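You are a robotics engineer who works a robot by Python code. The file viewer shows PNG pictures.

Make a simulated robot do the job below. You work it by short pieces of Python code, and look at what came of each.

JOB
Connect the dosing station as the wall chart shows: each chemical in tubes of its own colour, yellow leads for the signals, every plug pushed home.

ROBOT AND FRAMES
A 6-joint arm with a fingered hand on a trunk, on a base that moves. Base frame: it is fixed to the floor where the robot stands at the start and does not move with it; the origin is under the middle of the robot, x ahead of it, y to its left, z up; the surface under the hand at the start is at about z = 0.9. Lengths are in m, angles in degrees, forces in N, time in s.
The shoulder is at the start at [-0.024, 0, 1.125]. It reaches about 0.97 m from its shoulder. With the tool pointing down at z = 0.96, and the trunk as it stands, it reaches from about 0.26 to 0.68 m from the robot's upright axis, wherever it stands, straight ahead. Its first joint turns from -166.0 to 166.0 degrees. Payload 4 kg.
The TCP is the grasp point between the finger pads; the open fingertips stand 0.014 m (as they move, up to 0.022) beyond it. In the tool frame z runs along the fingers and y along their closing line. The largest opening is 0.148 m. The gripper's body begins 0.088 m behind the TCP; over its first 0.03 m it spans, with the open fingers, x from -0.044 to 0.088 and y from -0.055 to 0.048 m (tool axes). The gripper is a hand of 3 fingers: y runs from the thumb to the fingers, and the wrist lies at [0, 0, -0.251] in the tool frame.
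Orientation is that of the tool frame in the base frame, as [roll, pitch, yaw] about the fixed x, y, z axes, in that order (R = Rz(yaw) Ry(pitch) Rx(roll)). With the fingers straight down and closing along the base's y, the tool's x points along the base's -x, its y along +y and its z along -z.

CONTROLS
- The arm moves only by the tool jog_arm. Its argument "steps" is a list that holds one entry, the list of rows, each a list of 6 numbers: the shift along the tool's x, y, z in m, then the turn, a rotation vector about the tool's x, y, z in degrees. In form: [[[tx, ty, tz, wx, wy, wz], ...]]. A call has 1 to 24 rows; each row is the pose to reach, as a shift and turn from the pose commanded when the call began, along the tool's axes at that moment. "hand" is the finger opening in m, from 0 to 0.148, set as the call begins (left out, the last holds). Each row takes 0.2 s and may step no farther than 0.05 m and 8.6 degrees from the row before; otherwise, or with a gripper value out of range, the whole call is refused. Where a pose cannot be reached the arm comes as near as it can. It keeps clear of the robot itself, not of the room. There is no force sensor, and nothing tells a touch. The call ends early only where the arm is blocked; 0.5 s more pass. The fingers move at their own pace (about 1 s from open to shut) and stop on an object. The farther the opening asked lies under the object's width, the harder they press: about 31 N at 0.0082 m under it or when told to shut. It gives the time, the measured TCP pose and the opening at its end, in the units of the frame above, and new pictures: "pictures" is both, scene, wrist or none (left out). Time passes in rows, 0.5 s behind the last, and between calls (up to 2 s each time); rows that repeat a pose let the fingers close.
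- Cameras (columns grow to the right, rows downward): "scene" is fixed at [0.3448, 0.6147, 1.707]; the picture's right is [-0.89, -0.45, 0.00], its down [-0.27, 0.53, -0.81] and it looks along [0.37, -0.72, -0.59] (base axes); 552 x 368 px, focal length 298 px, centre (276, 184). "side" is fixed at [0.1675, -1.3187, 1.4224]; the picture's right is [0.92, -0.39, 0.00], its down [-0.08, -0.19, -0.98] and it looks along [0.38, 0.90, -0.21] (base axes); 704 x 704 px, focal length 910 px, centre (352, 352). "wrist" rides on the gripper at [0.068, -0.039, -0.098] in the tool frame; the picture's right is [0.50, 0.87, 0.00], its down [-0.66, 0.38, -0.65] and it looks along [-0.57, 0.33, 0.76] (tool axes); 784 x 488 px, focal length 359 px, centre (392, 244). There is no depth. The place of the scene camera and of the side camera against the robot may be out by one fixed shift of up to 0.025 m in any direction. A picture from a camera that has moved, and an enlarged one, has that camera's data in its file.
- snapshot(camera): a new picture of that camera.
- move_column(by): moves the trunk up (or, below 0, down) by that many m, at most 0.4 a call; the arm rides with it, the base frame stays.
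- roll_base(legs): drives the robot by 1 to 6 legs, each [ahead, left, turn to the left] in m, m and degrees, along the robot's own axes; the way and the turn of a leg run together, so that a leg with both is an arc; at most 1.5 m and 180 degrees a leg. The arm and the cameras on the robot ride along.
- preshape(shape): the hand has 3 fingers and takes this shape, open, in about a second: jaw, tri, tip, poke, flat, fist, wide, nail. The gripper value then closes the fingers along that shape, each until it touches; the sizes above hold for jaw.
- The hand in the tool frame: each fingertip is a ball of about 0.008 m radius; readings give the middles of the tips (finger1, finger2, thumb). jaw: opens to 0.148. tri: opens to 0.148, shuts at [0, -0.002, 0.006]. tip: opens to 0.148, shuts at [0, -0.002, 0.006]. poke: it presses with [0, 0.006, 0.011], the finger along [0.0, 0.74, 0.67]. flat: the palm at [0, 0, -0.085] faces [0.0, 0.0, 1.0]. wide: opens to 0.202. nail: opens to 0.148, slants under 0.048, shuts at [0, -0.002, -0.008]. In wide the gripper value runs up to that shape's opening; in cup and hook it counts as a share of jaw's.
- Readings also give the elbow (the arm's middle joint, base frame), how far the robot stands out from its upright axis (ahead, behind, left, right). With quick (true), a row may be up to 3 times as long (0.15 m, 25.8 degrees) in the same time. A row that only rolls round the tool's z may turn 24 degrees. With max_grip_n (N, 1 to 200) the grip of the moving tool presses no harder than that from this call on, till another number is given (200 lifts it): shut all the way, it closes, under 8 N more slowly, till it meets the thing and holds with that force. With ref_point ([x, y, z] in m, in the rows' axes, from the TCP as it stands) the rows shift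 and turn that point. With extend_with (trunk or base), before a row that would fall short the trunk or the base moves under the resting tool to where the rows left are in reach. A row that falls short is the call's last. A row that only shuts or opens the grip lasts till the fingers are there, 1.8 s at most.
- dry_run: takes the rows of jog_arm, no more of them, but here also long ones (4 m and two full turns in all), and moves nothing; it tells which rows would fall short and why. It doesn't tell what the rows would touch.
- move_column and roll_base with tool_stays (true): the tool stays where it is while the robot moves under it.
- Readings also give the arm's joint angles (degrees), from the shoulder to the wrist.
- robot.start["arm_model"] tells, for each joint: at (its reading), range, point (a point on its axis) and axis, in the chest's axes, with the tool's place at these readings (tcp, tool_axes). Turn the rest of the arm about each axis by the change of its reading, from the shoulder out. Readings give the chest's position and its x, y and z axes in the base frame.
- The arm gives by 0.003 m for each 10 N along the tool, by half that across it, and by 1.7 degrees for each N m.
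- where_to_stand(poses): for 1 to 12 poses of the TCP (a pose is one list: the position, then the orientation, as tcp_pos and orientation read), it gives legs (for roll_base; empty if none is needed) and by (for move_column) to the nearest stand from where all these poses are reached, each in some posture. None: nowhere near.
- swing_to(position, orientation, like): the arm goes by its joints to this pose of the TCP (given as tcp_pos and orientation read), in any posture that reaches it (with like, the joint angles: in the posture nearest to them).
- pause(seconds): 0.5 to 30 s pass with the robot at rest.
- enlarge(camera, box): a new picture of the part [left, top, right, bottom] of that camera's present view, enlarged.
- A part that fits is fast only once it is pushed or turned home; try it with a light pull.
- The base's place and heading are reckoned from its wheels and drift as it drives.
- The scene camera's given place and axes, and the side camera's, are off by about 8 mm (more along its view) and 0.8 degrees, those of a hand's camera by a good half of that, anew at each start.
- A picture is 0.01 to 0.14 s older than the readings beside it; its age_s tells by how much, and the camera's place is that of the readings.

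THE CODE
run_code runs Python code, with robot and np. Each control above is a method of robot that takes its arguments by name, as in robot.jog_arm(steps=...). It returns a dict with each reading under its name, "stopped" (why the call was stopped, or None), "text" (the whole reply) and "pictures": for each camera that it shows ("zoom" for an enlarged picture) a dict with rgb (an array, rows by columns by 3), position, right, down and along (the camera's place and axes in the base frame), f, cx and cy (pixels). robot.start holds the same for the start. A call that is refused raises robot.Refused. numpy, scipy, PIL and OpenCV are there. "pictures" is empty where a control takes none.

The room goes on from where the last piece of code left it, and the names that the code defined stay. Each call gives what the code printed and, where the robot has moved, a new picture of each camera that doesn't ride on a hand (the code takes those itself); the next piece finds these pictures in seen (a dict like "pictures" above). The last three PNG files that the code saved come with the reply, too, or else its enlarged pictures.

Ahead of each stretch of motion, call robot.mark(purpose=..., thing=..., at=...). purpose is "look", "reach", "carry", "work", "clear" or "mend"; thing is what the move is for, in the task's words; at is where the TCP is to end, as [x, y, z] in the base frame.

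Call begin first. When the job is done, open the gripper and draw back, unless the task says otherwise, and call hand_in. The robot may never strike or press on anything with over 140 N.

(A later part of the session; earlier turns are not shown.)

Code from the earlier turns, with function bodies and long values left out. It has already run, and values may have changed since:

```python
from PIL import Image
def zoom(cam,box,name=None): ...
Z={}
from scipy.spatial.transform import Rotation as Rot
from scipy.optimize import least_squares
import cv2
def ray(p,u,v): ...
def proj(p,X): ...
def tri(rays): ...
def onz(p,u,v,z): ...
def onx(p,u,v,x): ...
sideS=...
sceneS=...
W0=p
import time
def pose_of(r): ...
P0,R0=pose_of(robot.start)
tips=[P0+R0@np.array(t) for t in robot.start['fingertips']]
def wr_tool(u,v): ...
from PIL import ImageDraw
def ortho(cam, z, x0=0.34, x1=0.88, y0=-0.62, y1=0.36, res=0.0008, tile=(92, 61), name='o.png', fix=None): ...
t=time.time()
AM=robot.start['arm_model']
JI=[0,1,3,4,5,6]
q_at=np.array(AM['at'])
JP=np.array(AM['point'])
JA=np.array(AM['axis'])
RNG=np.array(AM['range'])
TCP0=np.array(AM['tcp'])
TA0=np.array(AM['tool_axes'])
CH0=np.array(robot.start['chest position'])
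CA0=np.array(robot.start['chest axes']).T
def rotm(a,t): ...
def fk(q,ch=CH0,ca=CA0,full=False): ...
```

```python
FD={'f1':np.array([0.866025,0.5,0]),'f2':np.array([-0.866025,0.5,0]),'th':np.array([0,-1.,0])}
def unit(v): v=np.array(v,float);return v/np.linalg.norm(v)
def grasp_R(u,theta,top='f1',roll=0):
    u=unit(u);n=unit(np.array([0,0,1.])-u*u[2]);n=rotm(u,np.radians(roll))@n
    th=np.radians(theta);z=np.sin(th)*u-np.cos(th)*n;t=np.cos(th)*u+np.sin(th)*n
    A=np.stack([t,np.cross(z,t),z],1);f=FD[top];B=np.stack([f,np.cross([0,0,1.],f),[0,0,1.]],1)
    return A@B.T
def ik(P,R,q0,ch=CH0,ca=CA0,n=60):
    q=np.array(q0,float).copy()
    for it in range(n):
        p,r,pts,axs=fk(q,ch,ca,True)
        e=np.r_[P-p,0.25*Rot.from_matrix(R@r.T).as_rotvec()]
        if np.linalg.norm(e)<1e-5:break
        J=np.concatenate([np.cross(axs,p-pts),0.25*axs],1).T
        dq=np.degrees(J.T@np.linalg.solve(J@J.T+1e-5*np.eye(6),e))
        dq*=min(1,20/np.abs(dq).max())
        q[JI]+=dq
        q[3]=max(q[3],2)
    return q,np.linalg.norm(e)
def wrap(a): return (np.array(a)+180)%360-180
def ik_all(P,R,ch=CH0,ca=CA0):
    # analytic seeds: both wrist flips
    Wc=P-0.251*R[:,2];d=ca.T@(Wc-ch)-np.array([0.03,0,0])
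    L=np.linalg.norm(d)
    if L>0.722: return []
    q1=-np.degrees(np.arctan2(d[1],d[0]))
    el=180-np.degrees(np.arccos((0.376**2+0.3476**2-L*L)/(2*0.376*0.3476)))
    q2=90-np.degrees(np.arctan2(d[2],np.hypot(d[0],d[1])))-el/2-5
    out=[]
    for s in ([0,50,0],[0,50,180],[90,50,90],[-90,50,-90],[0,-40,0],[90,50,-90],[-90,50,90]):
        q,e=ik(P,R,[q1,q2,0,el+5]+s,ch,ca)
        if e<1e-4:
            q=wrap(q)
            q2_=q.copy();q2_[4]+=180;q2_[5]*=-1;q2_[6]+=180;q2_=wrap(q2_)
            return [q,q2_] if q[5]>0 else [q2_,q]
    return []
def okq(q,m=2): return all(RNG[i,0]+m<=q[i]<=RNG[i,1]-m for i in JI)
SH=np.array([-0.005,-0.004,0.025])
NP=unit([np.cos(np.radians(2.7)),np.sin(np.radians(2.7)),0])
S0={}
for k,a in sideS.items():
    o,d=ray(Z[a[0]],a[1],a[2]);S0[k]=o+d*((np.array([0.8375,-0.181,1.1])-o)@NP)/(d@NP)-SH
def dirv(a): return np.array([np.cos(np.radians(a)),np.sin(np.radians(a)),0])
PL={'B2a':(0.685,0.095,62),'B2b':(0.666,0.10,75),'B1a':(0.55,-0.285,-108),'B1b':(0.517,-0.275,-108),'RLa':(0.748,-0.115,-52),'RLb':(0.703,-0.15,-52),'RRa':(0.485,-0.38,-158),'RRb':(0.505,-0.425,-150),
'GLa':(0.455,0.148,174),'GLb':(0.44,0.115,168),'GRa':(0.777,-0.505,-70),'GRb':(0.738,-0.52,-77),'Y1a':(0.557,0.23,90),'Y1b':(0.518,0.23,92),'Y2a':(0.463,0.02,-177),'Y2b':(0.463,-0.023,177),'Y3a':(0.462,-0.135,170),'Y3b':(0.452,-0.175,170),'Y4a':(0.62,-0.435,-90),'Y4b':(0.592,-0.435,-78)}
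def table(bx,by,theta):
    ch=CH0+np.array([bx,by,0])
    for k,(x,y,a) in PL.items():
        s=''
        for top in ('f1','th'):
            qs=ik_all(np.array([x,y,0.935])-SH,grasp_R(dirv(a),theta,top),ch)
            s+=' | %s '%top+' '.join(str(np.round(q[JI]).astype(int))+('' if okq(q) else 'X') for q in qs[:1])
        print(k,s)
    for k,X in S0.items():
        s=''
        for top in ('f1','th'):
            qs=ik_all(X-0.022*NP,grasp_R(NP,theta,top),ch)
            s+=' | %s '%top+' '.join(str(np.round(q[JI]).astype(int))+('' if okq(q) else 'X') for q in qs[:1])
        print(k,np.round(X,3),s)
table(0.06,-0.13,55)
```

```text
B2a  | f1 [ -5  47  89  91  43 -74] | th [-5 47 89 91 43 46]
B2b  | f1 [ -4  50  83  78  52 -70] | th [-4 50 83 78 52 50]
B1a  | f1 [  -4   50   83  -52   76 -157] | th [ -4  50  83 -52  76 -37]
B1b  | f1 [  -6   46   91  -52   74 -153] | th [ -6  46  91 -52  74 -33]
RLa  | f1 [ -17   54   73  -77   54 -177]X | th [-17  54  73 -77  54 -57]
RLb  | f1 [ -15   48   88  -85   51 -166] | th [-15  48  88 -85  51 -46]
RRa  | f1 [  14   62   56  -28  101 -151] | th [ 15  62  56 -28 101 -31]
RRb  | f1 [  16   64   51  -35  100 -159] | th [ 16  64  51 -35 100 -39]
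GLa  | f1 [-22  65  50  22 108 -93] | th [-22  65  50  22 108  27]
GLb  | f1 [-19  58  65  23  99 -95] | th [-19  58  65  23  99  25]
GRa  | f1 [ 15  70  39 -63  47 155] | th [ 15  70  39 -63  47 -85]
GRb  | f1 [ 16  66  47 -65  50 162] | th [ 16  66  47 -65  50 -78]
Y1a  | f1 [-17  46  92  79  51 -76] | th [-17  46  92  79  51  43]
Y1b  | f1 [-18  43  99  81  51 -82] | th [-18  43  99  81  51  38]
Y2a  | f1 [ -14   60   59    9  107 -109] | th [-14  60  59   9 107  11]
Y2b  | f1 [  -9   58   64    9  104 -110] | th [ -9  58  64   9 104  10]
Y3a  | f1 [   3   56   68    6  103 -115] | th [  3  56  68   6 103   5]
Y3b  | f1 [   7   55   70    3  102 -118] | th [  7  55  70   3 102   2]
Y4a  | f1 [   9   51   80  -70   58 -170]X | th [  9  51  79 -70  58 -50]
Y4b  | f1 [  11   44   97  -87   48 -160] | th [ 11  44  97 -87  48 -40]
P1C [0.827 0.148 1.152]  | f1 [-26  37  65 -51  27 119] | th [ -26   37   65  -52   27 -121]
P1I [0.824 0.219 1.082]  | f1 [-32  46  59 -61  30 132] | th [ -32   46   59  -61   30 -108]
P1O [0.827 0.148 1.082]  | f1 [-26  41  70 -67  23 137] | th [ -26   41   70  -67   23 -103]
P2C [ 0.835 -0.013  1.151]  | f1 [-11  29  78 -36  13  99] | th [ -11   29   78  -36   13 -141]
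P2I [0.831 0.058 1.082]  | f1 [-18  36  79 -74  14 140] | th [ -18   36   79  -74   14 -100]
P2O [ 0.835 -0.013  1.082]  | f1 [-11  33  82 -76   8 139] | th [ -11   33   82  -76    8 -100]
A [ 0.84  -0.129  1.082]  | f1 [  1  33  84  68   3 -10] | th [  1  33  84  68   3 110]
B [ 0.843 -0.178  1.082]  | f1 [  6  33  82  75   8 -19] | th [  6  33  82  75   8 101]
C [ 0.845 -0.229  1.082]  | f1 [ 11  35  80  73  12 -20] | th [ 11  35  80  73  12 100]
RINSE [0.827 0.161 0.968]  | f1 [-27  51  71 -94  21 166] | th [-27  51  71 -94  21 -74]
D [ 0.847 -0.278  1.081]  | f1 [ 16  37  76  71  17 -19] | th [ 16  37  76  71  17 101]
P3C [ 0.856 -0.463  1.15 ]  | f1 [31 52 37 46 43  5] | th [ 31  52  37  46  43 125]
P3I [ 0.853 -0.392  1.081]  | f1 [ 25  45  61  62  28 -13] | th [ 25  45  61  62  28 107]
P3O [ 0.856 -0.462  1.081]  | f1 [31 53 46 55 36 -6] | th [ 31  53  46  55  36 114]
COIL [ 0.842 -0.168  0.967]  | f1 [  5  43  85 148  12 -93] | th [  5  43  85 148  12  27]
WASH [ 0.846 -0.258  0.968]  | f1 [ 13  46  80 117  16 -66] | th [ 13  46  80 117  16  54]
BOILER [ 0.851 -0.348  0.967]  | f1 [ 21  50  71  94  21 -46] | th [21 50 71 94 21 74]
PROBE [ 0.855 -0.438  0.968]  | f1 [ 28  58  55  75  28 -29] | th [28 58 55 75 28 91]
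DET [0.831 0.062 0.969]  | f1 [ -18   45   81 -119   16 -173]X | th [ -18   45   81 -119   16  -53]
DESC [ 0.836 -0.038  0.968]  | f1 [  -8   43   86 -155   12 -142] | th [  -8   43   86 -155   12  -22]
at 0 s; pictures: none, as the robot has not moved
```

```python
LOG=[]
class St: pass
st=St()
def upd(r,cmd=None):
    st.r=r;st.P,st.R=pose_of(r);st.q=np.array(r['joint angles'],float)
    st.ch=np.array(r['chest position']);st.ca=np.array(r['chest axes']).T
    if cmd is None: st.cP,st.cR=st.P.copy(),st.R.copy()
    else: st.cP,st.cR=cmd[0].copy(),cmd[1].copy()
    LOG.append({k:v for k,v in r.items() if k!='pictures'})
robot.mark(purpose='reach',thing='red tube plug (stand before the station)',at=[0.49,-0.33,0.9875])
r=robot.roll_base(legs=[[0.07,-0.13,0]])
upd(r);print(r['text'])
W1=robot.snapshot(camera='wrist')['pictures']['wrist']
Image.fromarray(W1['rgb']).save('w0.png')
```

```text
time: 1.6
tcp_pos: [0.491, -0.3316, 0.9871]
orientation: [179.9, -0.1, -180.0]
width: 0.148
shape: jaw
fingertips: [[0.0707, 0.0418, 0.0057], [-0.0705, 0.0402, 0.0055], [0.0, -0.0816, 0.0068]]
joint angles: [25.1, 20.3, 0.0, 104.6, 4.4, 48.3, -117.8]
elbow: [0.2395, -0.1992, 1.441]
trunk travel left (down, up): [-0.275, 0.042]
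robot x, y, heading: [0.0685, -0.1278, -0.2]
stands out: [0.504, 0.277, 0.357, 0.292]
chest position: [0.0167, -0.1323, 1.1293]
chest axes: [[0.9911, 0.0009, -0.1332], [-0.0007, 1.0, 0.0016], [0.1332, -0.0015, 0.9911]]
at 2 s; pictures: scene, side, w0.png
```

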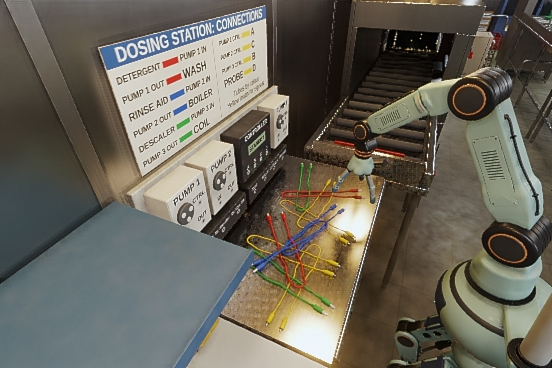

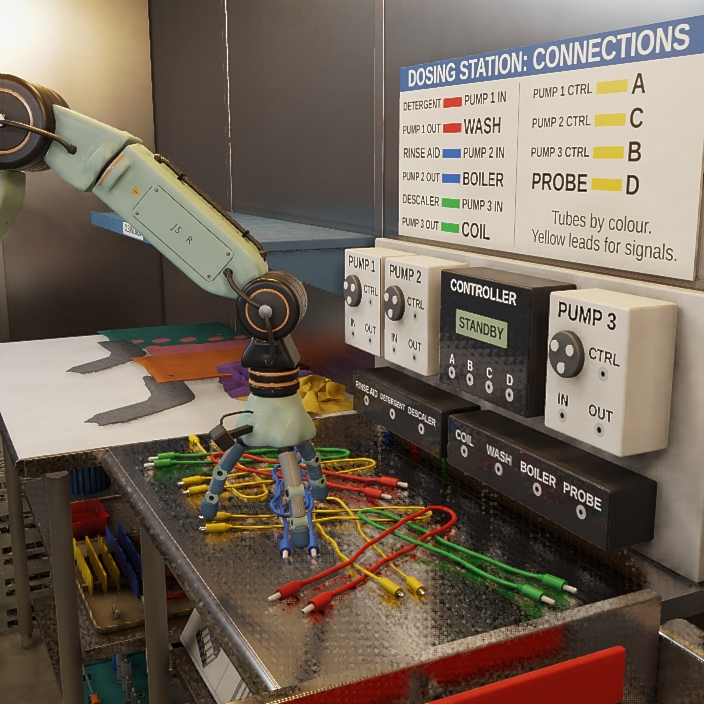

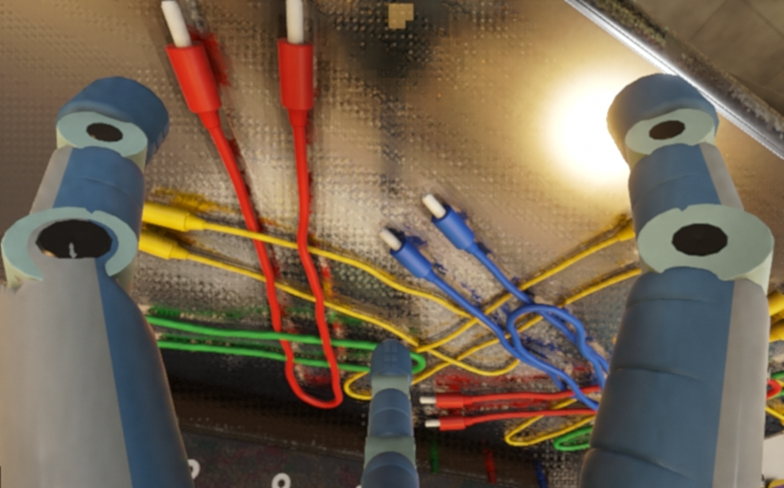

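```python
from scipy import ndimage as ndi
SIZE={'side':(704,704),'scene':(552,368),'wrist':(784,488)}
def zoom_at(cam,u,v,k=6):
    Wd,H=SIZE[cam];w=int(round(Wd/k));h=int(round(H/k))
    l=int(np.clip(round(u-w/2),0,Wd-w));t=int(np.clip(round(v-h/2),0,H-h))
    z=zoom(cam,[l,t,l+w,t+h]);z['cam']=cam;return z
def norm_uv(p,u,v): return np.array([(u-p['cx'])/p['f'],(v-p['cy'])/p['f']])
def dark_centre(z,u,v,rad):
    g=z['rgb'].astype(float).mean(2);H,Wd=g.shape
    gs=ndi.gaussian_filter(g,rad*0.22)-ndi.gaussian_filter(g,rad*0.6)
    yy,xx=np.mgrid[0:H,0:Wd];m=(xx+.5-u)**2+(yy+.5-v)**2<(rad*0.6)**2
    i=np.argmin(np.where(m,gs,1e9));cy,cx=np.unravel_index(i,g.shape)
    near=(xx-cx)**2+(yy-cy)**2<(rad*0.9)**2
    g1=ndi.gaussian_filter(g,0.7)
    lo=g1[cy,cx];hi=np.percentile(g1[near],80)
    lab,n=ndi.label((g1<lo+0.5*(hi-lo))&near);b=lab==lab[cy,cx]
    b=ndi.binary_fill_holes(b)
    return xx[b].mean()+.5,yy[b].mean()+.5,b.sum()
BASE={c:robot.snapshot(camera=c)['pictures'][c] for c in ('side','scene')}
OBS=[]  # (cam, nominal pose dict, name, normalised uv)
def camdict(p): return {k:np.array(p[k],float) for k in ('position','right','down','along')}
tiles=[]
for cam in ('side','scene'):
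    for k in sideS:
        if cam=='scene' and k not in sceneS: continue
        if cam=='side': a=sideS[k];n=norm_uv(Z[a[0]],a[1],a[2])
        else: n=norm_uv(Z['d'],*sceneS[k])
        b=BASE[cam];z=zoom_at(cam,b['cx']+b['f']*n[0],b['cy']+b['f']*n[1])
        u,v=z['cx']+z['f']*n[0],z['cy']+z['f']*n[1]
        rad=z['f']*0.009/np.linalg.norm(S0[k]-z['position'])*(0.8 if cam=='side' else 0.8)
        uu,vv,ar=dark_centre(z,u,v,rad)
        OBS.append((cam,camdict(z),k,norm_uv(z,uu,vv)))
        s=int(rad*2.2);im=Image.fromarray(z['rgb']).crop((int(uu)-s,int(vv)-s,int(uu)+s,int(vv)+s)).resize((150,150),Image.BICUBIC)
        d=ImageDraw.Draw(im);cx=(uu-int(uu)+s)*75/s;cy=(vv-int(vv)+s)*75/s;d.ellipse([cx-1.5,cy-1.5,cx+1.5,cy+1.5],fill='red');d.text((2,2),k,fill='cyan');tiles.append(im)
def sheet(tiles,nc,name):
    w,h=tiles[0].size;S=Image.new('RGB',(w*nc,h*((len(tiles)+nc-1)//nc)))
    for i,t in enumerate(tiles): S.paste(t,((i%nc)*w,(i//nc)*h))
    S.save(name)
sheet(tiles,8,'s.png')
Z['w3']=zoom('wrist',[140,0,340,125],'z0.png')
Z['w4']=zoom('wrist',[350,170,510,270],'z1.png')
```

```text
at 2 s; pictures: s.png, z0.png, z1.png
```

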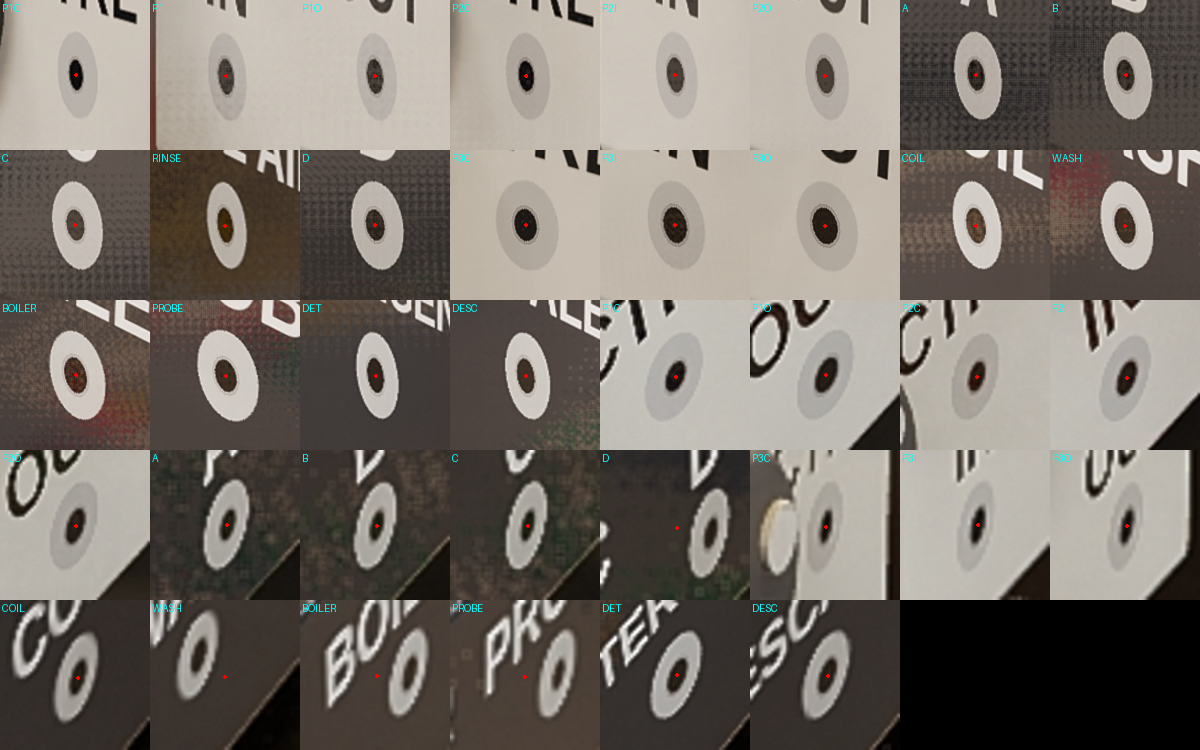

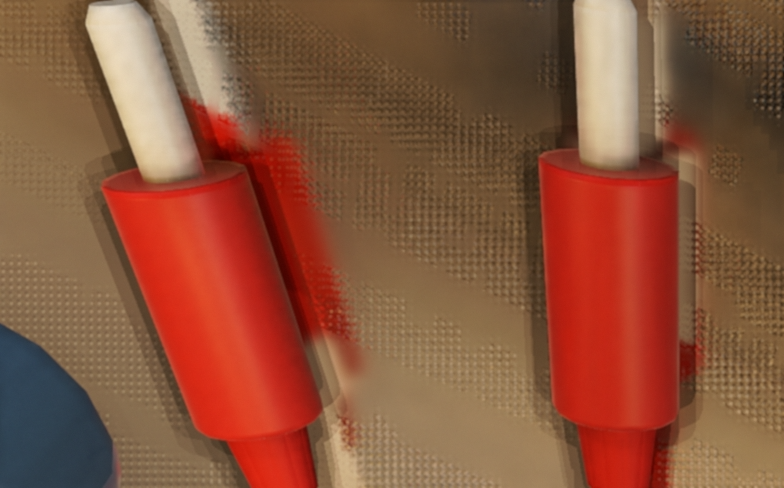

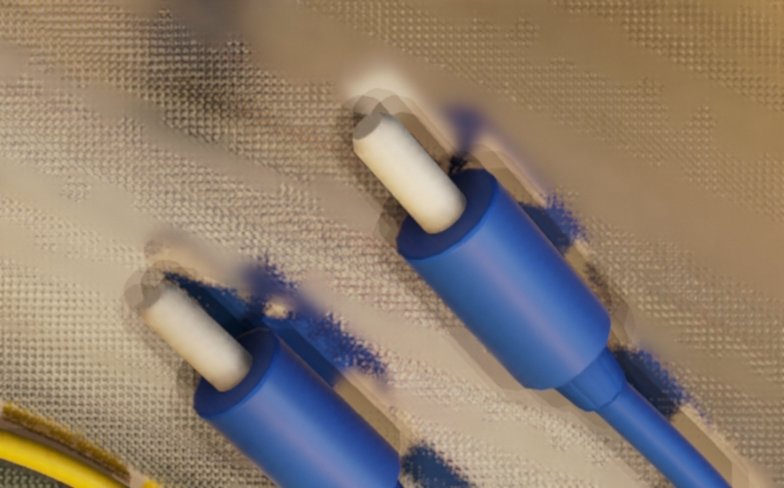

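```python
OBS=[o for o in OBS if not(o[0]=='scene' and o[2] in('D','WASH','BOILER','PROBE'))]
CAL={'side':np.zeros(6),'scene':np.zeros(6),'wrist':np.zeros(6)}
def Rc_of(p):
    M=np.stack([p['right'],p['down'],p['along']],1);U,_,Vt=np.linalg.svd(M);return U@Vt
for c in ('side','scene'): CAL[c][:3]=Rc_of(BASE[c]).T@(-SH)
def fixcam(p,cal=None,cam=None):
    cam=cam or p['cam'];c=(cal or CAL)[cam];nom=p.get('nom') or camdict(p);Rc=Rc_of(nom)
    R2=Rc@Rot.from_rotvec(c[3:]).as_matrix();q=dict(p);q['nom']=nom;q['cam']=cam
    q.update(position=nom['position']+Rc@c[:3],right=R2[:,0],down=R2[:,1],along=R2[:,2]);return q
def snap(cam):
    p=robot.snapshot(camera=cam)['pictures'][cam];p['cam']=cam;return fixcam(p)
def look(cam,X,span=0.08,base=None):
    b=base or (snap(cam) if cam=='wrist' else fixcam(BASE[cam],cam=cam))
    u,v=proj(b,X);dist=(np.array(X)-b['position'])@b['along']
    k=float(np.clip(min(SIZE[cam])/(b['f']*span/dist),1,7.5))
    return fixcam(zoom_at(cam,u,v,k))
DIM={'t':dict(Rb=0.008,Lb=0.028,Rp=0.00325,Lp=0.016,ch=0.001),'y':dict(Rb=0.007,Lb=0.028,Rp=0.002,Lp=0.009,ch=0.002)}
def dims(col): return DIM['y' if col=='y' else 't']
def score(rgb,col):
    R,G,B=[rgb[...,i] for i in range(3)];s=R+G+B+20
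    return {'r':(R-np.maximum(G,B))/s,'g':(G-np.maximum(R,B))/s*1.5,'b':(B-np.maximum(R,G))/s*1.3,'y':(np.minimum(R,G)-B)/s*1.1}[col]
def frame_u(u):
    e1=unit(np.cross(u,[0,0,1.])) if abs(u[2])<0.95 else unit(np.cross(u,[1,0,0.]));return np.stack([u,e1,np.cross(u,e1)],1)
def segdist(C,X,A,B):
    # distance between sight segments C->X (many) and segment A-B
    ts=np.linspace(0,1,7)[:,None];Q=A+(B-A)*ts;d=X-C;L=np.linalg.norm(d,axis=1);dn=d/L[:,None]
    t=np.clip((Q-C)@dn.T,0,L[None]);return np.linalg.norm(Q[:,None]-(C+t[...,None]*dn[None]),axis=2).min(0)
def silh(p,O,u,D):
    # rows: part(0 body side,1 front rim,2 rear rim,3 pin side,4 pin end), frac, angle
    F=frame_u(u);c=F.T@(p['position']-O);a0=np.arctan2(c[2],c[1]);Dp=np.hypot(c[1],c[2]);rows=[]
    ab=np.arccos(min(1,D['Rb']/Dp));ap=np.arccos(min(1,D['Rp']/Dp))
    for sg in (1,-1):
        rows+=[(0,f,a0+sg*ab) for f in np.linspace(0.06,0.94,14)]
        rows+=[(3,f,a0+sg*ap) for f in np.linspace(0.12,0.95,9)]
    near=a0+np.linspace(-0.85,0.85,11)*ab;far=a0+np.pi+np.linspace(-0.85,0.85,11)*(np.pi-ab)
    rows+=[(1,0,a) for a in (far if c[0]>0 else near)]
    rows+=[(2,0,a) for a in (far if c[0]<-D['Lb'] else near)]
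    return np.array(rows),F
def locpts(rows,D):
    part=rows[:,0].astype(int);f=rows[:,1];a=rows[:,2]
    s=np.select([part==0,part==1,part==2,part==3],[-f*D['Lb'],0*f,0*f-D['Lb'],f*(D['Lp']-D['ch'])]);r=np.where(part==3,D['Rp'],D['Rb'])
    return np.stack([s,r*np.cos(a),r*np.sin(a)],1)
def match(p,O,u,col,rng,occ=(),usepin=True,D=None):
    D=D or dims(col);rows,F=silh(p,O,u,D);L=locpts(rows,D);X=O+L@F.T;part=rows[:,0].astype(int);a=rows[:,2]
    rad=np.stack([0*a,np.cos(a),np.sin(a)],1)@F.T;tan=np.where(((part==0)|(part==3))[:,None],u[None],np.cross(u,rad))
    x=proj(p,X);t2=proj(p,X+1e-4*tan)-x;n2=np.stack([t2[:,1],-t2[:,0]],1);n2/=np.linalg.norm(n2,axis=1)[:,None]+1e-12
    ctr=np.where((part==3)[:,None],proj(p,O+L[:,:1]*u),proj(p,O-u*D['Lb']/2)[None]);n2*=np.sign(((x-ctr)*n2).sum(1))[:,None]
    C=p['position'];keep=np.ones(len(X),bool);far=C+(X-C)*1.5
    for A,B,r in occ: keep&=segdist(C,X,A,B)>r
    keep&=~((part==2)&(segdist(C,far,O-u*(D['Lb']+0.002),O-u*(D['Lb']+0.02))<0.0055))
    keep&=~((part==1)&(segdist(C,X-0.0*u,O+u*0.002,O+u*D['Lp'])<D['Rp']+0.0007))
    keep&=~((part==3)&(segdist(C,X,O-u*0.005,O-u*(D['Lb']-0.005))<D['Rb']+0.0003))
    if not usepin: keep&=part!=3
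    mmpx=((O-C)@p['along'])/p['f'];n=max(3,int(rng/mmpx));sg=max(0.9,0.00015/mmpx);gap=int(max(3,2.5*sg))
    if 'fl' not in p: p['fl']=cv2.GaussianBlur(p['rgb'].astype(np.float32),(0,0),sg)
    ds=np.arange(-n-gap,n+gap+1);S=(x[:,None]+ds[None,:,None]*n2[:,None]-0.5).astype(np.float32)
    H,Wd=p['rgb'].shape[:2];keep&=(x[:,0]>3)&(x[:,0]<Wd-3)&(x[:,1]>3)&(x[:,1]<H-3)
    pr=cv2.remap(p['fl'],S[...,0],S[...,1],cv2.INTER_LINEAR,borderMode=cv2.BORDER_REPLICATE)
    g=np.linalg.norm(np.gradient(pr,axis=1),axis=2);sc=score(pr,col);ins=np.roll(sc,gap,1);out=np.roll(sc,-gap,1)
    lum=pr.mean(2);li=np.roll(lum,gap,1)
    gb=g*np.clip((ins-0.15)/0.1,0,1)*np.clip((ins-out)/0.15,0,1)
    gp=g*((ins<0.2)&((li>70)|(col=='y')))
    G=np.where((part==3)[:,None],gp,gb)*np.exp(-0.5*(ds/(0.8*n))**2)[None];G[:,:gap]=0;G[:,-gap:]=0
    i=G.argmax(1);k=np.arange(len(i));keep&=(G[k,i]>2.0/sg)&(i>gap)&(i<len(ds)-gap-1)
    i=np.clip(i,1,len(ds)-2);gm,g0,gp_=g[k,i-1],g[k,i],g[k,i+1];den=gm-2*g0+gp_;sub=np.where(den<-1e-6,np.clip(0.5*(gm-gp_)/np.minimum(den,-1e-6),-1,1),0)
    e=x+(ds[i]+sub)[:,None]*n2
    return dict(p=p,rows=rows[keep],F=F,n=n2[keep],e=e[keep],mmpx=mmpx,sig=max(0.00008,0.6*mmpx))
def mres(m,O,dR,D,p=None):
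    X=O+locpts(m['rows'],D)@(dR@m['F']).T
    return ((proj(p or m['p'],X)-m['e'])*m['n']).sum(1)*m['mmpx']
def fitplug(pics,O,u,col,occ=(),rngs=(0.003,0.002,0.0012,0.0008,0.0006),zprior=None,shift=0.0,usepin=True,verbose=True):
    # shift: sigma of a free image shift for each picture (covers calibration error)
    O=np.array(O,float);u=unit(u);O0,u0=O.copy(),u.copy();D=dims(col);sh=np.zeros((len(pics),2));shift=np.broadcast_to(shift,(len(pics),))
    def moved(p,s): q=dict(p);q['position']=p['position']+s[0]*p['right']+s[1]*p['down'];return q
    for rng in rngs:
        ms=[]
        for j,p in enumerate(pics):
            q=moved(p,sh[j]);ms.append(match(q,O,u,col,rng,occ,usepin and rng<0.0021));p['fl']=q['fl']
        F=frame_u(u)
        def f(x):
            dR=Rot.from_rotvec(F[:,1:]@x[3:5]*0.05).as_matrix();o=O+x[:3]*1e-3;r=[]
            for j,m in enumerate(ms):
                s=x[5+2*j:7+2*j]*shift[j];sg=max(m['sig'],rng/5);e=mres(m,o,dR,D,moved(pics[j],s))/sg
                r.append(np.sign(e)*np.sqrt(np.log1p(e**2)))
            r.append(x[5:]*2);r.append((o-O0)/0.01);r.append((dR@u-u0)/0.3)
            if zprior: r.append([(o[2]-zprior[0])/zprior[1],(dR@u)[2]/zprior[2]])
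            return np.concatenate(r)
        x0=np.r_[np.zeros(5),(sh/np.maximum(shift,1e-9)[:,None]).ravel()];s=least_squares(f,x0,diff_step=None,max_nfev=40)
        x=s.x;O=O+x[:3]*1e-3;dR=Rot.from_rotvec(F[:,1:]@x[3:5]*0.05).as_matrix();u=dR@u;sh=x[5:].reshape(-1,2)*shift[:,None]
    qs=[moved(p,sh[j]) for j,p in enumerate(pics)];ms=[match(q,O,u,col,rngs[-1],occ,usepin) for q in qs]
    if verbose: print(' fit',O,u,'az %.1f el %.1f'%(np.degrees(np.arctan2(u[1],u[0])),np.degrees(np.arcsin(u[2]))),[(m['p']['cam'],len(m['e']),round(float(np.median(np.abs(mres(m,O,np.eye(3),D))))*1e3,2) if len(m['e']) else None) for m in ms],'shift mm',np.round(sh.ravel()*1e3,2))
    return dict(O=O,u=u,ms=ms,col=col,sh=sh,pics=pics)
def overlay(m,O,u,col,size=400,span=0.07,extra=()):
    p=m['p'];D=dims(col);c=proj(p,O-0.004*u);h=span/2/m['mmpx'];sc=size/(2*h)
    im=Image.fromarray(p['rgb']).transform((size,size),Image.EXTENT,(c[0]-h,c[1]-h,c[0]+h,c[1]+h),Image.BICUBIC);d=ImageDraw.Draw(im);T=lambda x:(np.array(x)-c+h)*sc
    rows,F=silh(p,O,u,D)
    for x in T(proj(p,O+locpts(rows,D)@F.T)): d.point(tuple(x),fill='cyan');d.point((x[0]+1,x[1]),fill='cyan')
    for x in T(m['e']): d.ellipse([x[0]-1,x[1]-1,x[0]+1,x[1]+1],fill='magenta')
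    x=T(proj(p,O+u*D['Lp']));d.line([x[0]-3,x[1],x[0]+3,x[1]],fill='black');d.line([x[0],x[1]-3,x[0],x[1]+3],fill='black')
    for X in extra: x=T(proj(p,X));d.ellipse([x[0]-2,x[1]-2,x[0]+2,x[1]+2],outline='lime')
    return im
def showfit(fs,name='f.png',size=400,nc=3,**k): sheet([overlay(m,f['O'],f['u'],f['col'],size,**k) for f in fs for m in f['ms']],nc,name)
Wn=snap('wrist')
for n,uv in dict(RRb=(180,46),RRa=(296,42),B1a=(395,245),B1b=(439,212),RLa=(437,401),RLb=(440,424)).items():
    print(n,onz(Wn,*uv,0.908))
print(onz(fixcam(Z['i'],cam='side'),53,479,0.908),onz(fixcam(Z['i'],cam='side'),121,503,0.908),onz(fixcam(Z['i'],cam='side'),122,385,0.908),onz(fixcam(Z['i'],cam='side'),63,388,0.908),onz(fixcam(Z['i'],cam='side'),297,247,0.908),onz(fixcam(Z['i'],cam='side'),263,272,0.908))
```

```text
RRb [ 0.5001 -0.4314  0.908 ]
RRa [ 0.4732 -0.388   0.908 ]
B1a [ 0.5528 -0.2914  0.908 ]
B1b [ 0.5169 -0.2818  0.908 ]
RLa [ 0.7168 -0.1447  0.908 ]
RLb [ 0.7612 -0.1098  0.908 ]
[ 0.4743 -0.3914  0.908 ] [ 0.4993 -0.4322  0.908 ] [ 0.5536 -0.2893  0.908 ] [ 0.5184 -0.2792  0.908 ] [ 0.7613 -0.1089  0.908 ] [ 0.716  -0.1463  0.908 ]
at 2 s; pictures: none, as the robot has not moved
```

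```python
init={'RRb':([0.4997,-0.432,0.908],-150,'r'),'RRa':([0.4738,-0.389,0.908],-158,'r'),'B1a':([0.553,-0.290,0.908],-108,'b'),'B1b':([0.5175,-0.280,0.908],-108,'b'),'RLa':([0.7613,-0.1095,0.908],-52,'r'),'RLb':([0.7165,-0.1455,0.908],-52,'r')}
FT={}
for k,(O,a,col) in init.items():
    O=np.array(O);pics=[look(c,O,0.075,base=Wn if c=='wrist' else None) for c in ('wrist','side','scene')]
    print(k);FT[k]=fitplug(pics,O,dirv(a),col,rngs=(0.005,0.003,0.002,0.0012,0.0008,0.0006),shift=[0.0001,0.004,0.004])
showfit([FT[k] for k in ('RRb','RRa','B1a')],'f0.png');showfit([FT[k] for k in ('B1b','RLa','RLb')],'f1.png')
```

```text
RRb
 fit [ 0.4975 -0.4315  0.9065] [-0.853  -0.5214  0.0228] az -148.6 el 1.3 [('wrist', 32, 0.06), ('side', 30, 0.09), ('scene', 52, 0.12)] shift mm [-0.    0.   -1.14  1.58 -2.9   1.96]
RRa
 fit [ 0.4757 -0.3889  0.9003] [-0.9236 -0.3821 -0.0301] az -157.5 el -1.7 [('wrist', 56, 0.06), ('side', 32, 0.11), ('scene', 54, 0.18)] shift mm [ 0.    0.    1.36  6.07 -7.05  6.29]
B1a
 fit [ 0.5526 -0.2899  0.9081] [-0.3605 -0.9323  0.0288] az -111.1 el 1.6 [('wrist', 20, 0.06), ('side', 29, 0.13), ('scene', 48, 0.21)] shift mm [-0.   -0.   -0.78 -0.09 -3.58  1.3 ]
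B1b
 fit [ 0.5205 -0.2766  0.9028] [-0.3596 -0.9326  0.0309] az -111.1 el 1.8 [('wrist', 43, 0.06), ('side', 40, 0.09), ('scene', 47, 0.25)] shift mm [-0.    0.    0.83  2.8  -7.87  6.58]
RLa
 fit [ 0.7612 -0.1102  0.9061] [ 0.6249 -0.7806  0.0139] az -51.3 el 0.8 [('wrist', 47, 0.07), ('side', 40, 0.11), ('scene', 23, 0.1)] shift mm [ 0.   -0.    1.61  1.14 -2.75  2.42]
RLb
 fit [ 0.7173 -0.1451  0.9067] [ 0.6479 -0.7561 -0.0925] az -49.4 el -5.3 [('wrist', 35, 0.15), ('side', 37, 0.2), ('scene', 33, 0.53)] shift mm [ 0.   -0.    0.61  0.68 -3.18 -0.31]
at 2 s; pictures: f0.png, f1.png
```

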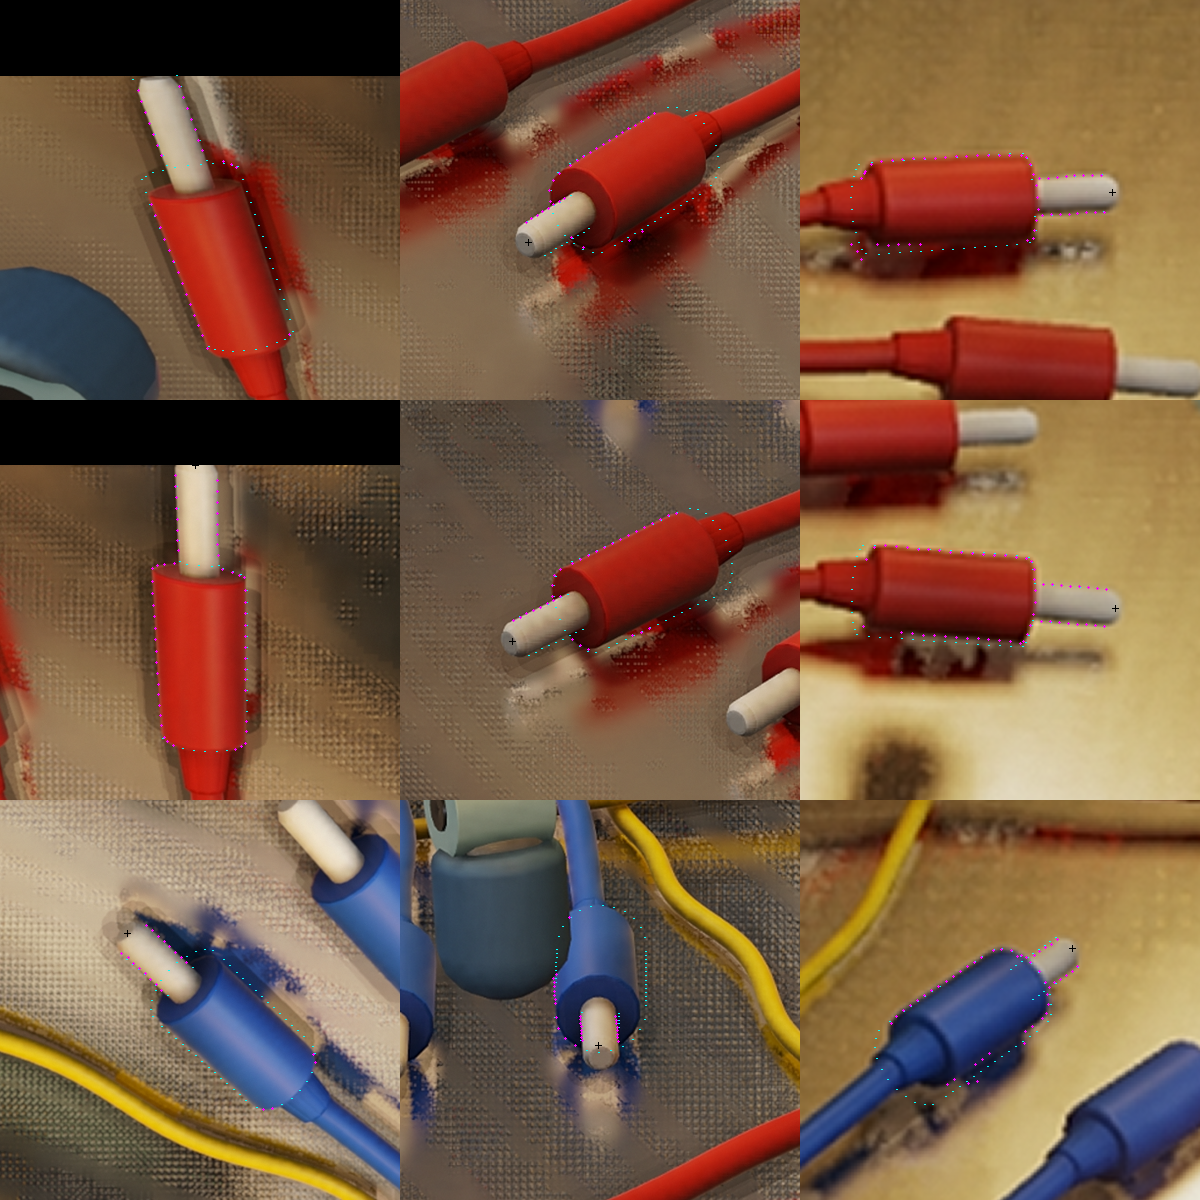

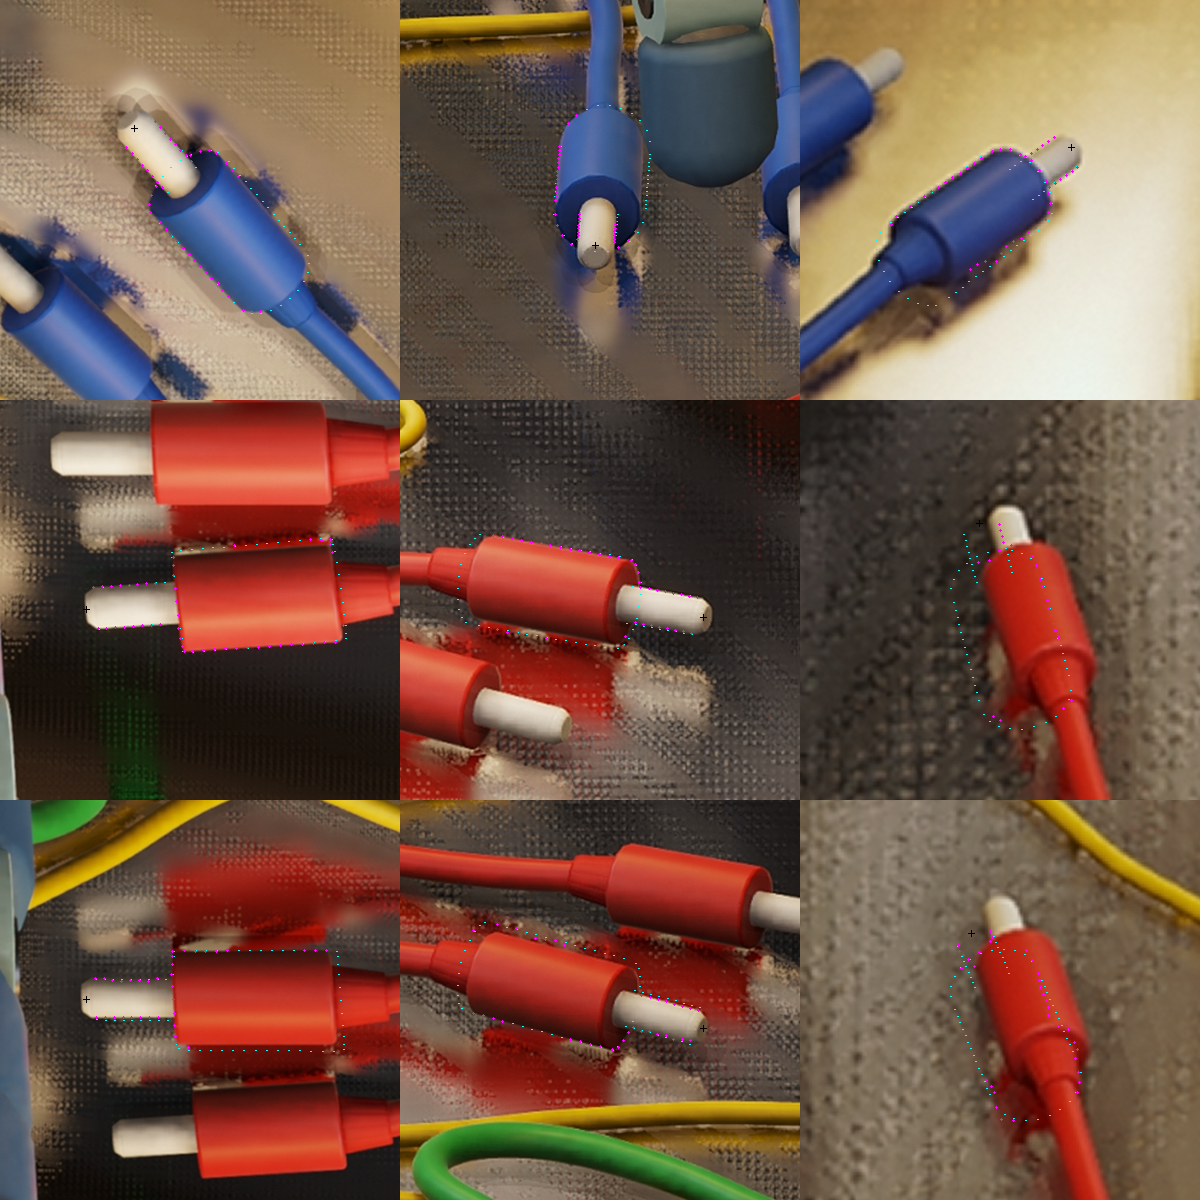

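```python
def fitdims(fs,key):
    D0=DIM[key];ms=[(f,m) for f in fs for m in f['ms'] if m['p']['cam']=='side']
    def fun(x):
        D=dict(D0,Rb=x[0]*1e-3,Lb=x[1]*1e-3,Rp=x[2]*1e-3);r=[]
        for j,(f,m) in enumerate(ms):
            y=x[3+4*j:7+4*j];p=m['p'];r.append(mres(m,f['O']+1e-3*(y[0]*p['right']+y[1]*p['down']),rotm(p['along'],y[2]*0.03),D)*1e4)
        return np.concatenate(r)
    s=least_squares(fun,np.r_[D0['Rb']*1e3,D0['Lb']*1e3,D0['Rp']*1e3,np.zeros(4*len(ms))],loss='cauchy');return s.x[:3]
DIM['t'].update(Rb=0.0072,Lb=0.026,Rp=0.003)
for k,(O,a,col) in init.items():
    pics=FT[k]['pics'];print(k)
    pics[2]['position']=pics[2]['position']-0.003*pics[2]['right']+0.002*pics[2]['down']
    FT[k]=fitplug(pics,O,dirv(a),col,rngs=(0.005,0.003,0.002,0.0012,0.0008,0.0006),shift=[0.0001,0.004,0.004],zprior=(0.9072,0.002,0.03))
print(fitdims([FT[k] for k in ('RRa','RRb','RLa','RLb')],'t'))
showfit([FT[k] for k in ('RRb','RRa','B1a')],'f0.png');showfit([FT[k] for k in ('B1b','RLa','RLb')],'f1.png')
```

```text
RRb
 fit [ 0.4988 -0.429   0.9098] [-0.8558 -0.5172 -0.0049] az -148.9 el -0.3 [('wrist', 52, 0.09), ('side', 39, 0.03), ('scene', 50, 0.17)] shift mm [ 0.   -0.   -0.08 -2.71 -1.47 -1.41]
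RRa
 fit [ 0.4716 -0.3876  0.9137] [-0.9232 -0.3808 -0.0517] az -157.6 el -3.0 [('wrist', 55, 0.1), ('side', 47, 0.06), ('scene', 57, 0.15)] shift mm [-0.   -0.01 -2.48 -5.96  1.79 -4.09]
B1a
 fit [ 0.5516 -0.29    0.9095] [-0.3117 -0.9468 -0.0798] az -108.2 el -4.6 [('wrist', 46, 0.04), ('side', 35, 0.11), ('scene', 55, 0.22)] shift mm [-0.   -0.   -1.36 -2.14  0.79 -1.11]
B1b
 fit [ 0.5156 -0.2818  0.9114] [-0.3448 -0.9374 -0.0484] az -110.2 el -2.8 [('wrist', 54, 0.11), ('side', 43, 0.06), ('scene', 54, 0.12)] shift mm [-0.   -0.   -1.88 -3.35  2.3  -2.98]
RLa
 fit [ 0.756  -0.1139  0.9091] [ 0.6418 -0.7667 -0.0173] az -50.1 el -1.0 [('wrist', 50, 0.06), ('side', 47, 0.08), ('scene', 51, 0.09)] shift mm [-0.    0.   -1.69  0.48  1.51 -0.54]
RLb
 fit [ 0.7115 -0.1499  0.9099] [ 0.6094 -0.7911 -0.0533] az -52.4 el -3.1 [('wrist', 38, 0.07), ('side', 43, 0.17), ('scene', 52, 0.11)] shift mm [-0.    0.   -2.19 -0.25  3.02 -1.47]
[ 7.3852 25.937   2.9932]
at 2 s; pictures: f0.png, f1.png
```

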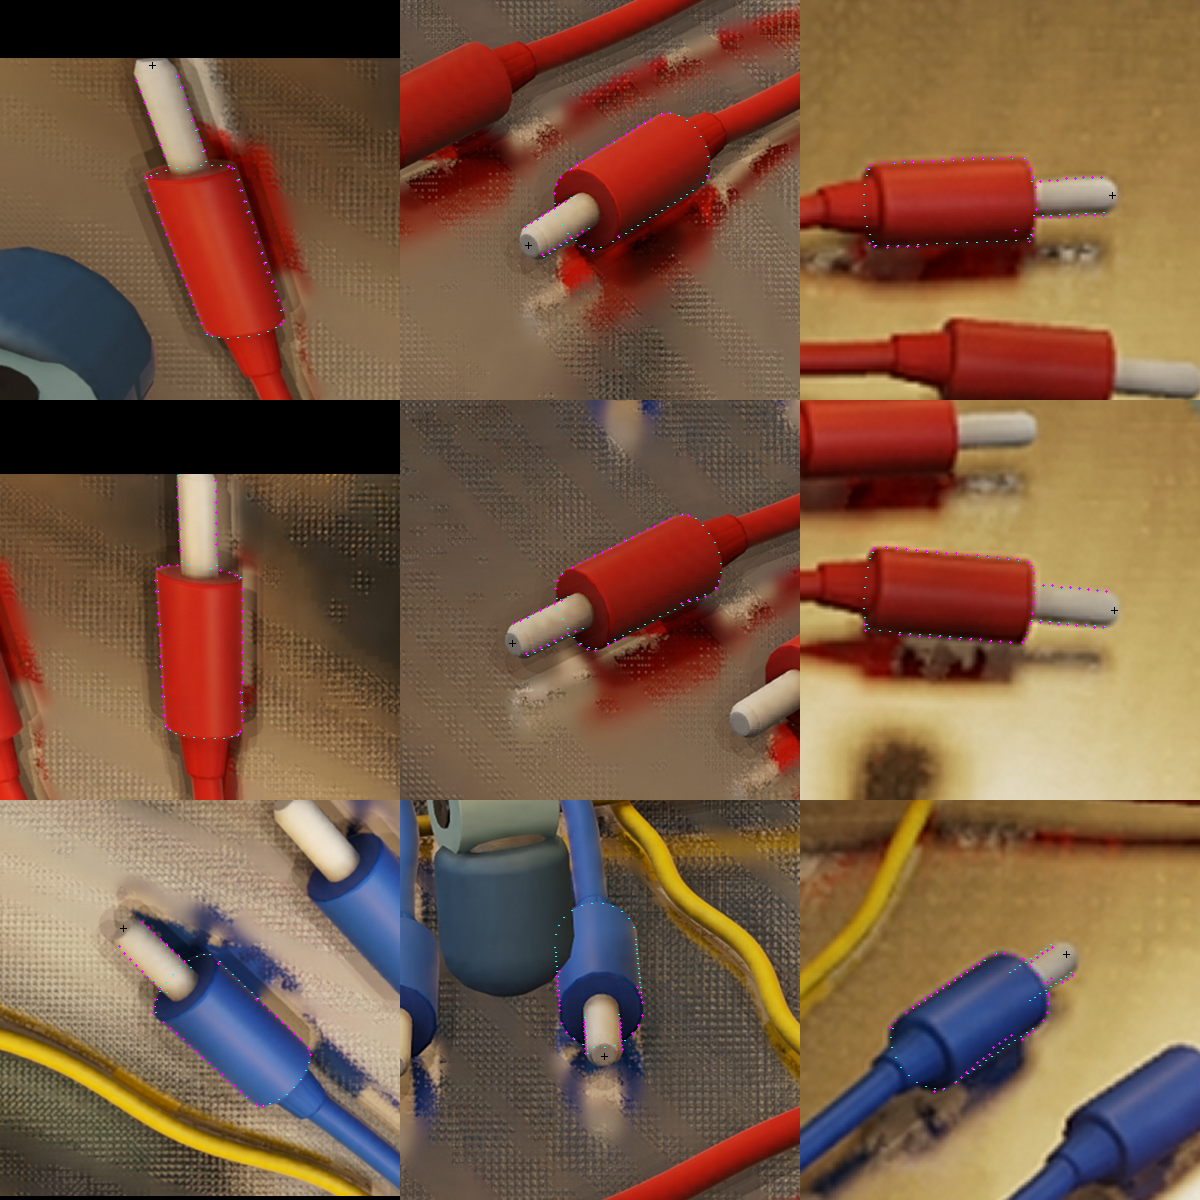

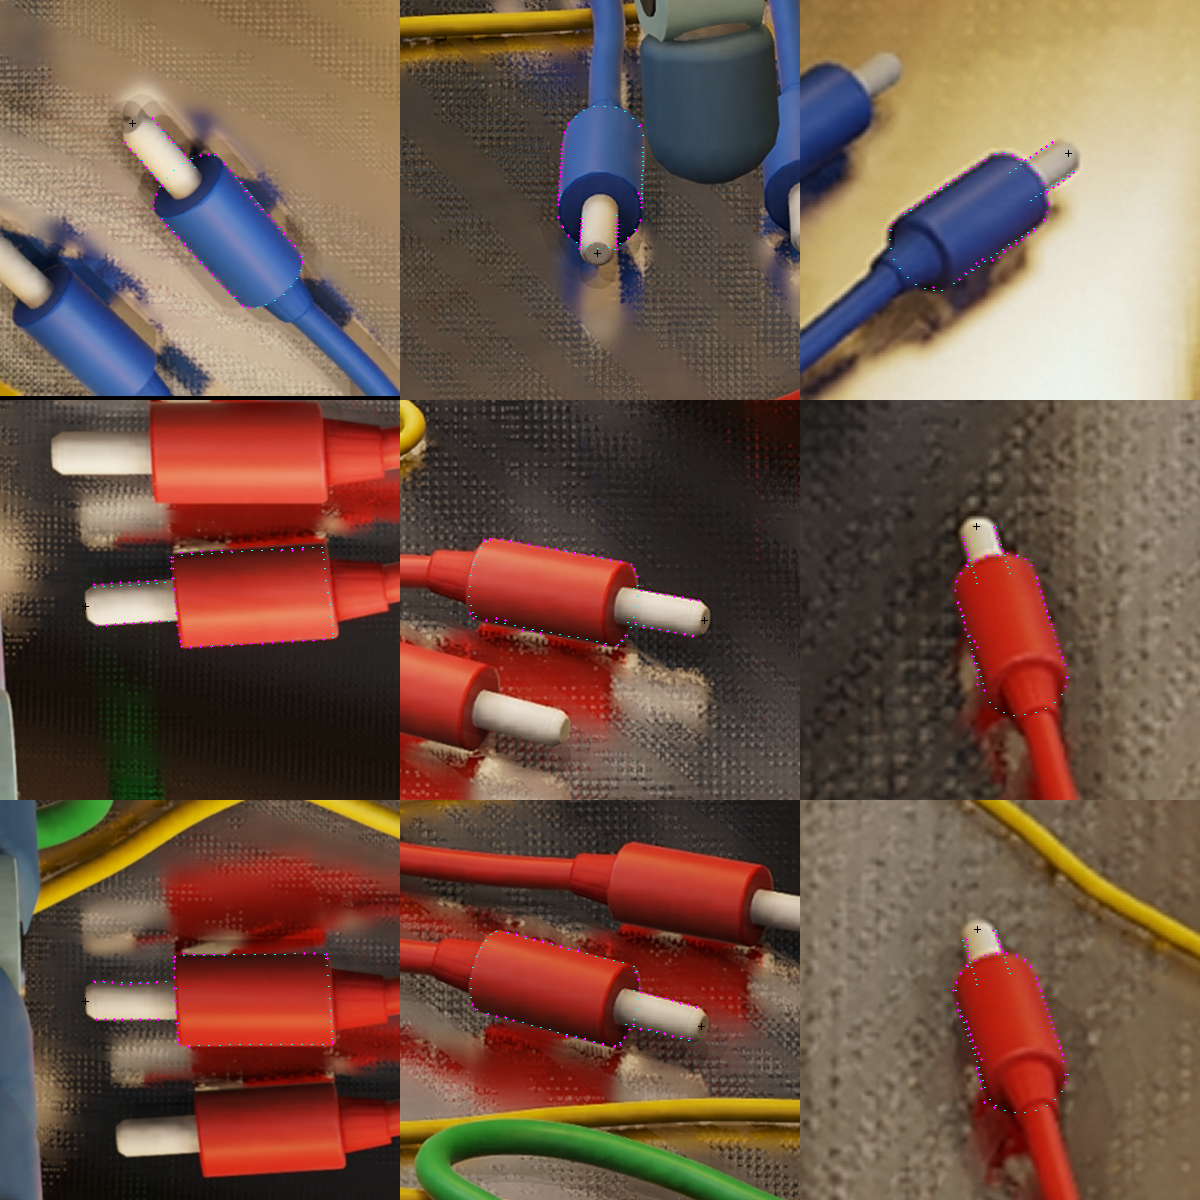

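```python
DIM['t'].update(Rb=0.00745,Lb=0.026,Rp=0.003)
HP=dict(PIP=(0.0655,-0.054,0.009),DIP=(0.0765,-0.0245,0.009))
def jointpt(f,side,r,z,hw): d=FD[f];return d*r+np.array([0,0,z])+side*hw*np.cross([0,0,1.],d)
tiles=[];HOBS=[]
def handobs(cam,items,P,R,base=None):
    for f,j in items:
        b=base or fixcam(BASE[cam],cam=cam)
        side=np.sign(np.cross([0,0,1.],FD[f])@(R.T@(b['position']-P)-jointpt(f,0,*HP[j])))
        X=P+R@jointpt(f,side,*HP[j]);z=look(cam,X,0.04,base=base);u,v=proj(z,X);rad=z['f']*0.006/((X-z['position'])@z['along'])
        uu,vv,ar=dark_centre(z,u,v,rad*1.2)
        HOBS.append(dict(cam=cam,nom=z['nom'],f=f,j=j,side=side,P=P,R=R,uv=norm_uv(z,uu,vv),z=z,px=(uu,vv)))
        s=int(rad*2.2);im=Image.fromarray(z['rgb']).crop((int(uu)-s,int(vv)-s,int(uu)+s,int(vv)+s)).resize((200,200),Image.BICUBIC)
        d=ImageDraw.Draw(im);cx=(uu-int(uu)+s)*100/s;cy=(vv-int(vv)+s)*100/s;d.ellipse([cx-1.5,cy-1.5,cx+1.5,cy+1.5],fill='red');d.text((2,2),'%d '%(len(HOBS)-1)+cam+f+j,fill='cyan');tiles.append(im)
handobs('wrist',[(f,j) for f in('th','f1') for j in HP],st.P,st.R,Wn)
handobs('side',[(f,j) for f in('th','f1','f2') for j in HP],st.P,st.R)
handobs('scene',[(f,j) for f in('th','f1','f2') for j in HP],st.P,st.R)
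sheet(tiles,6,'s.png')
z=zoom('wrist',[170,430,330,488],'z0.png')
for k in S0: print(k,np.round(proj(Wn,S0[k])),end='; ')
```

```text
P1C [645. 766.]; P1I [654. 656.]; P1O [612. 656.]; P2C [515. 783.]; P2I [551. 656.]; P2O [497. 656.]; A [391. 656.]; B [339. 656.]; C [280. 656.]; RINSE [580. 529.]; D [217. 655.]; P3C [-257.  883.]; P3I [ 38. 654.]; P3O [-99. 654.]; COIL [359. 496.]; WASH [278. 485.]; BOILER [184. 471.]; PROBE [ 73. 455.]; DET [524. 522.]; DESC [458. 511.];
at 2 s; pictures: s.png, z0.png
```

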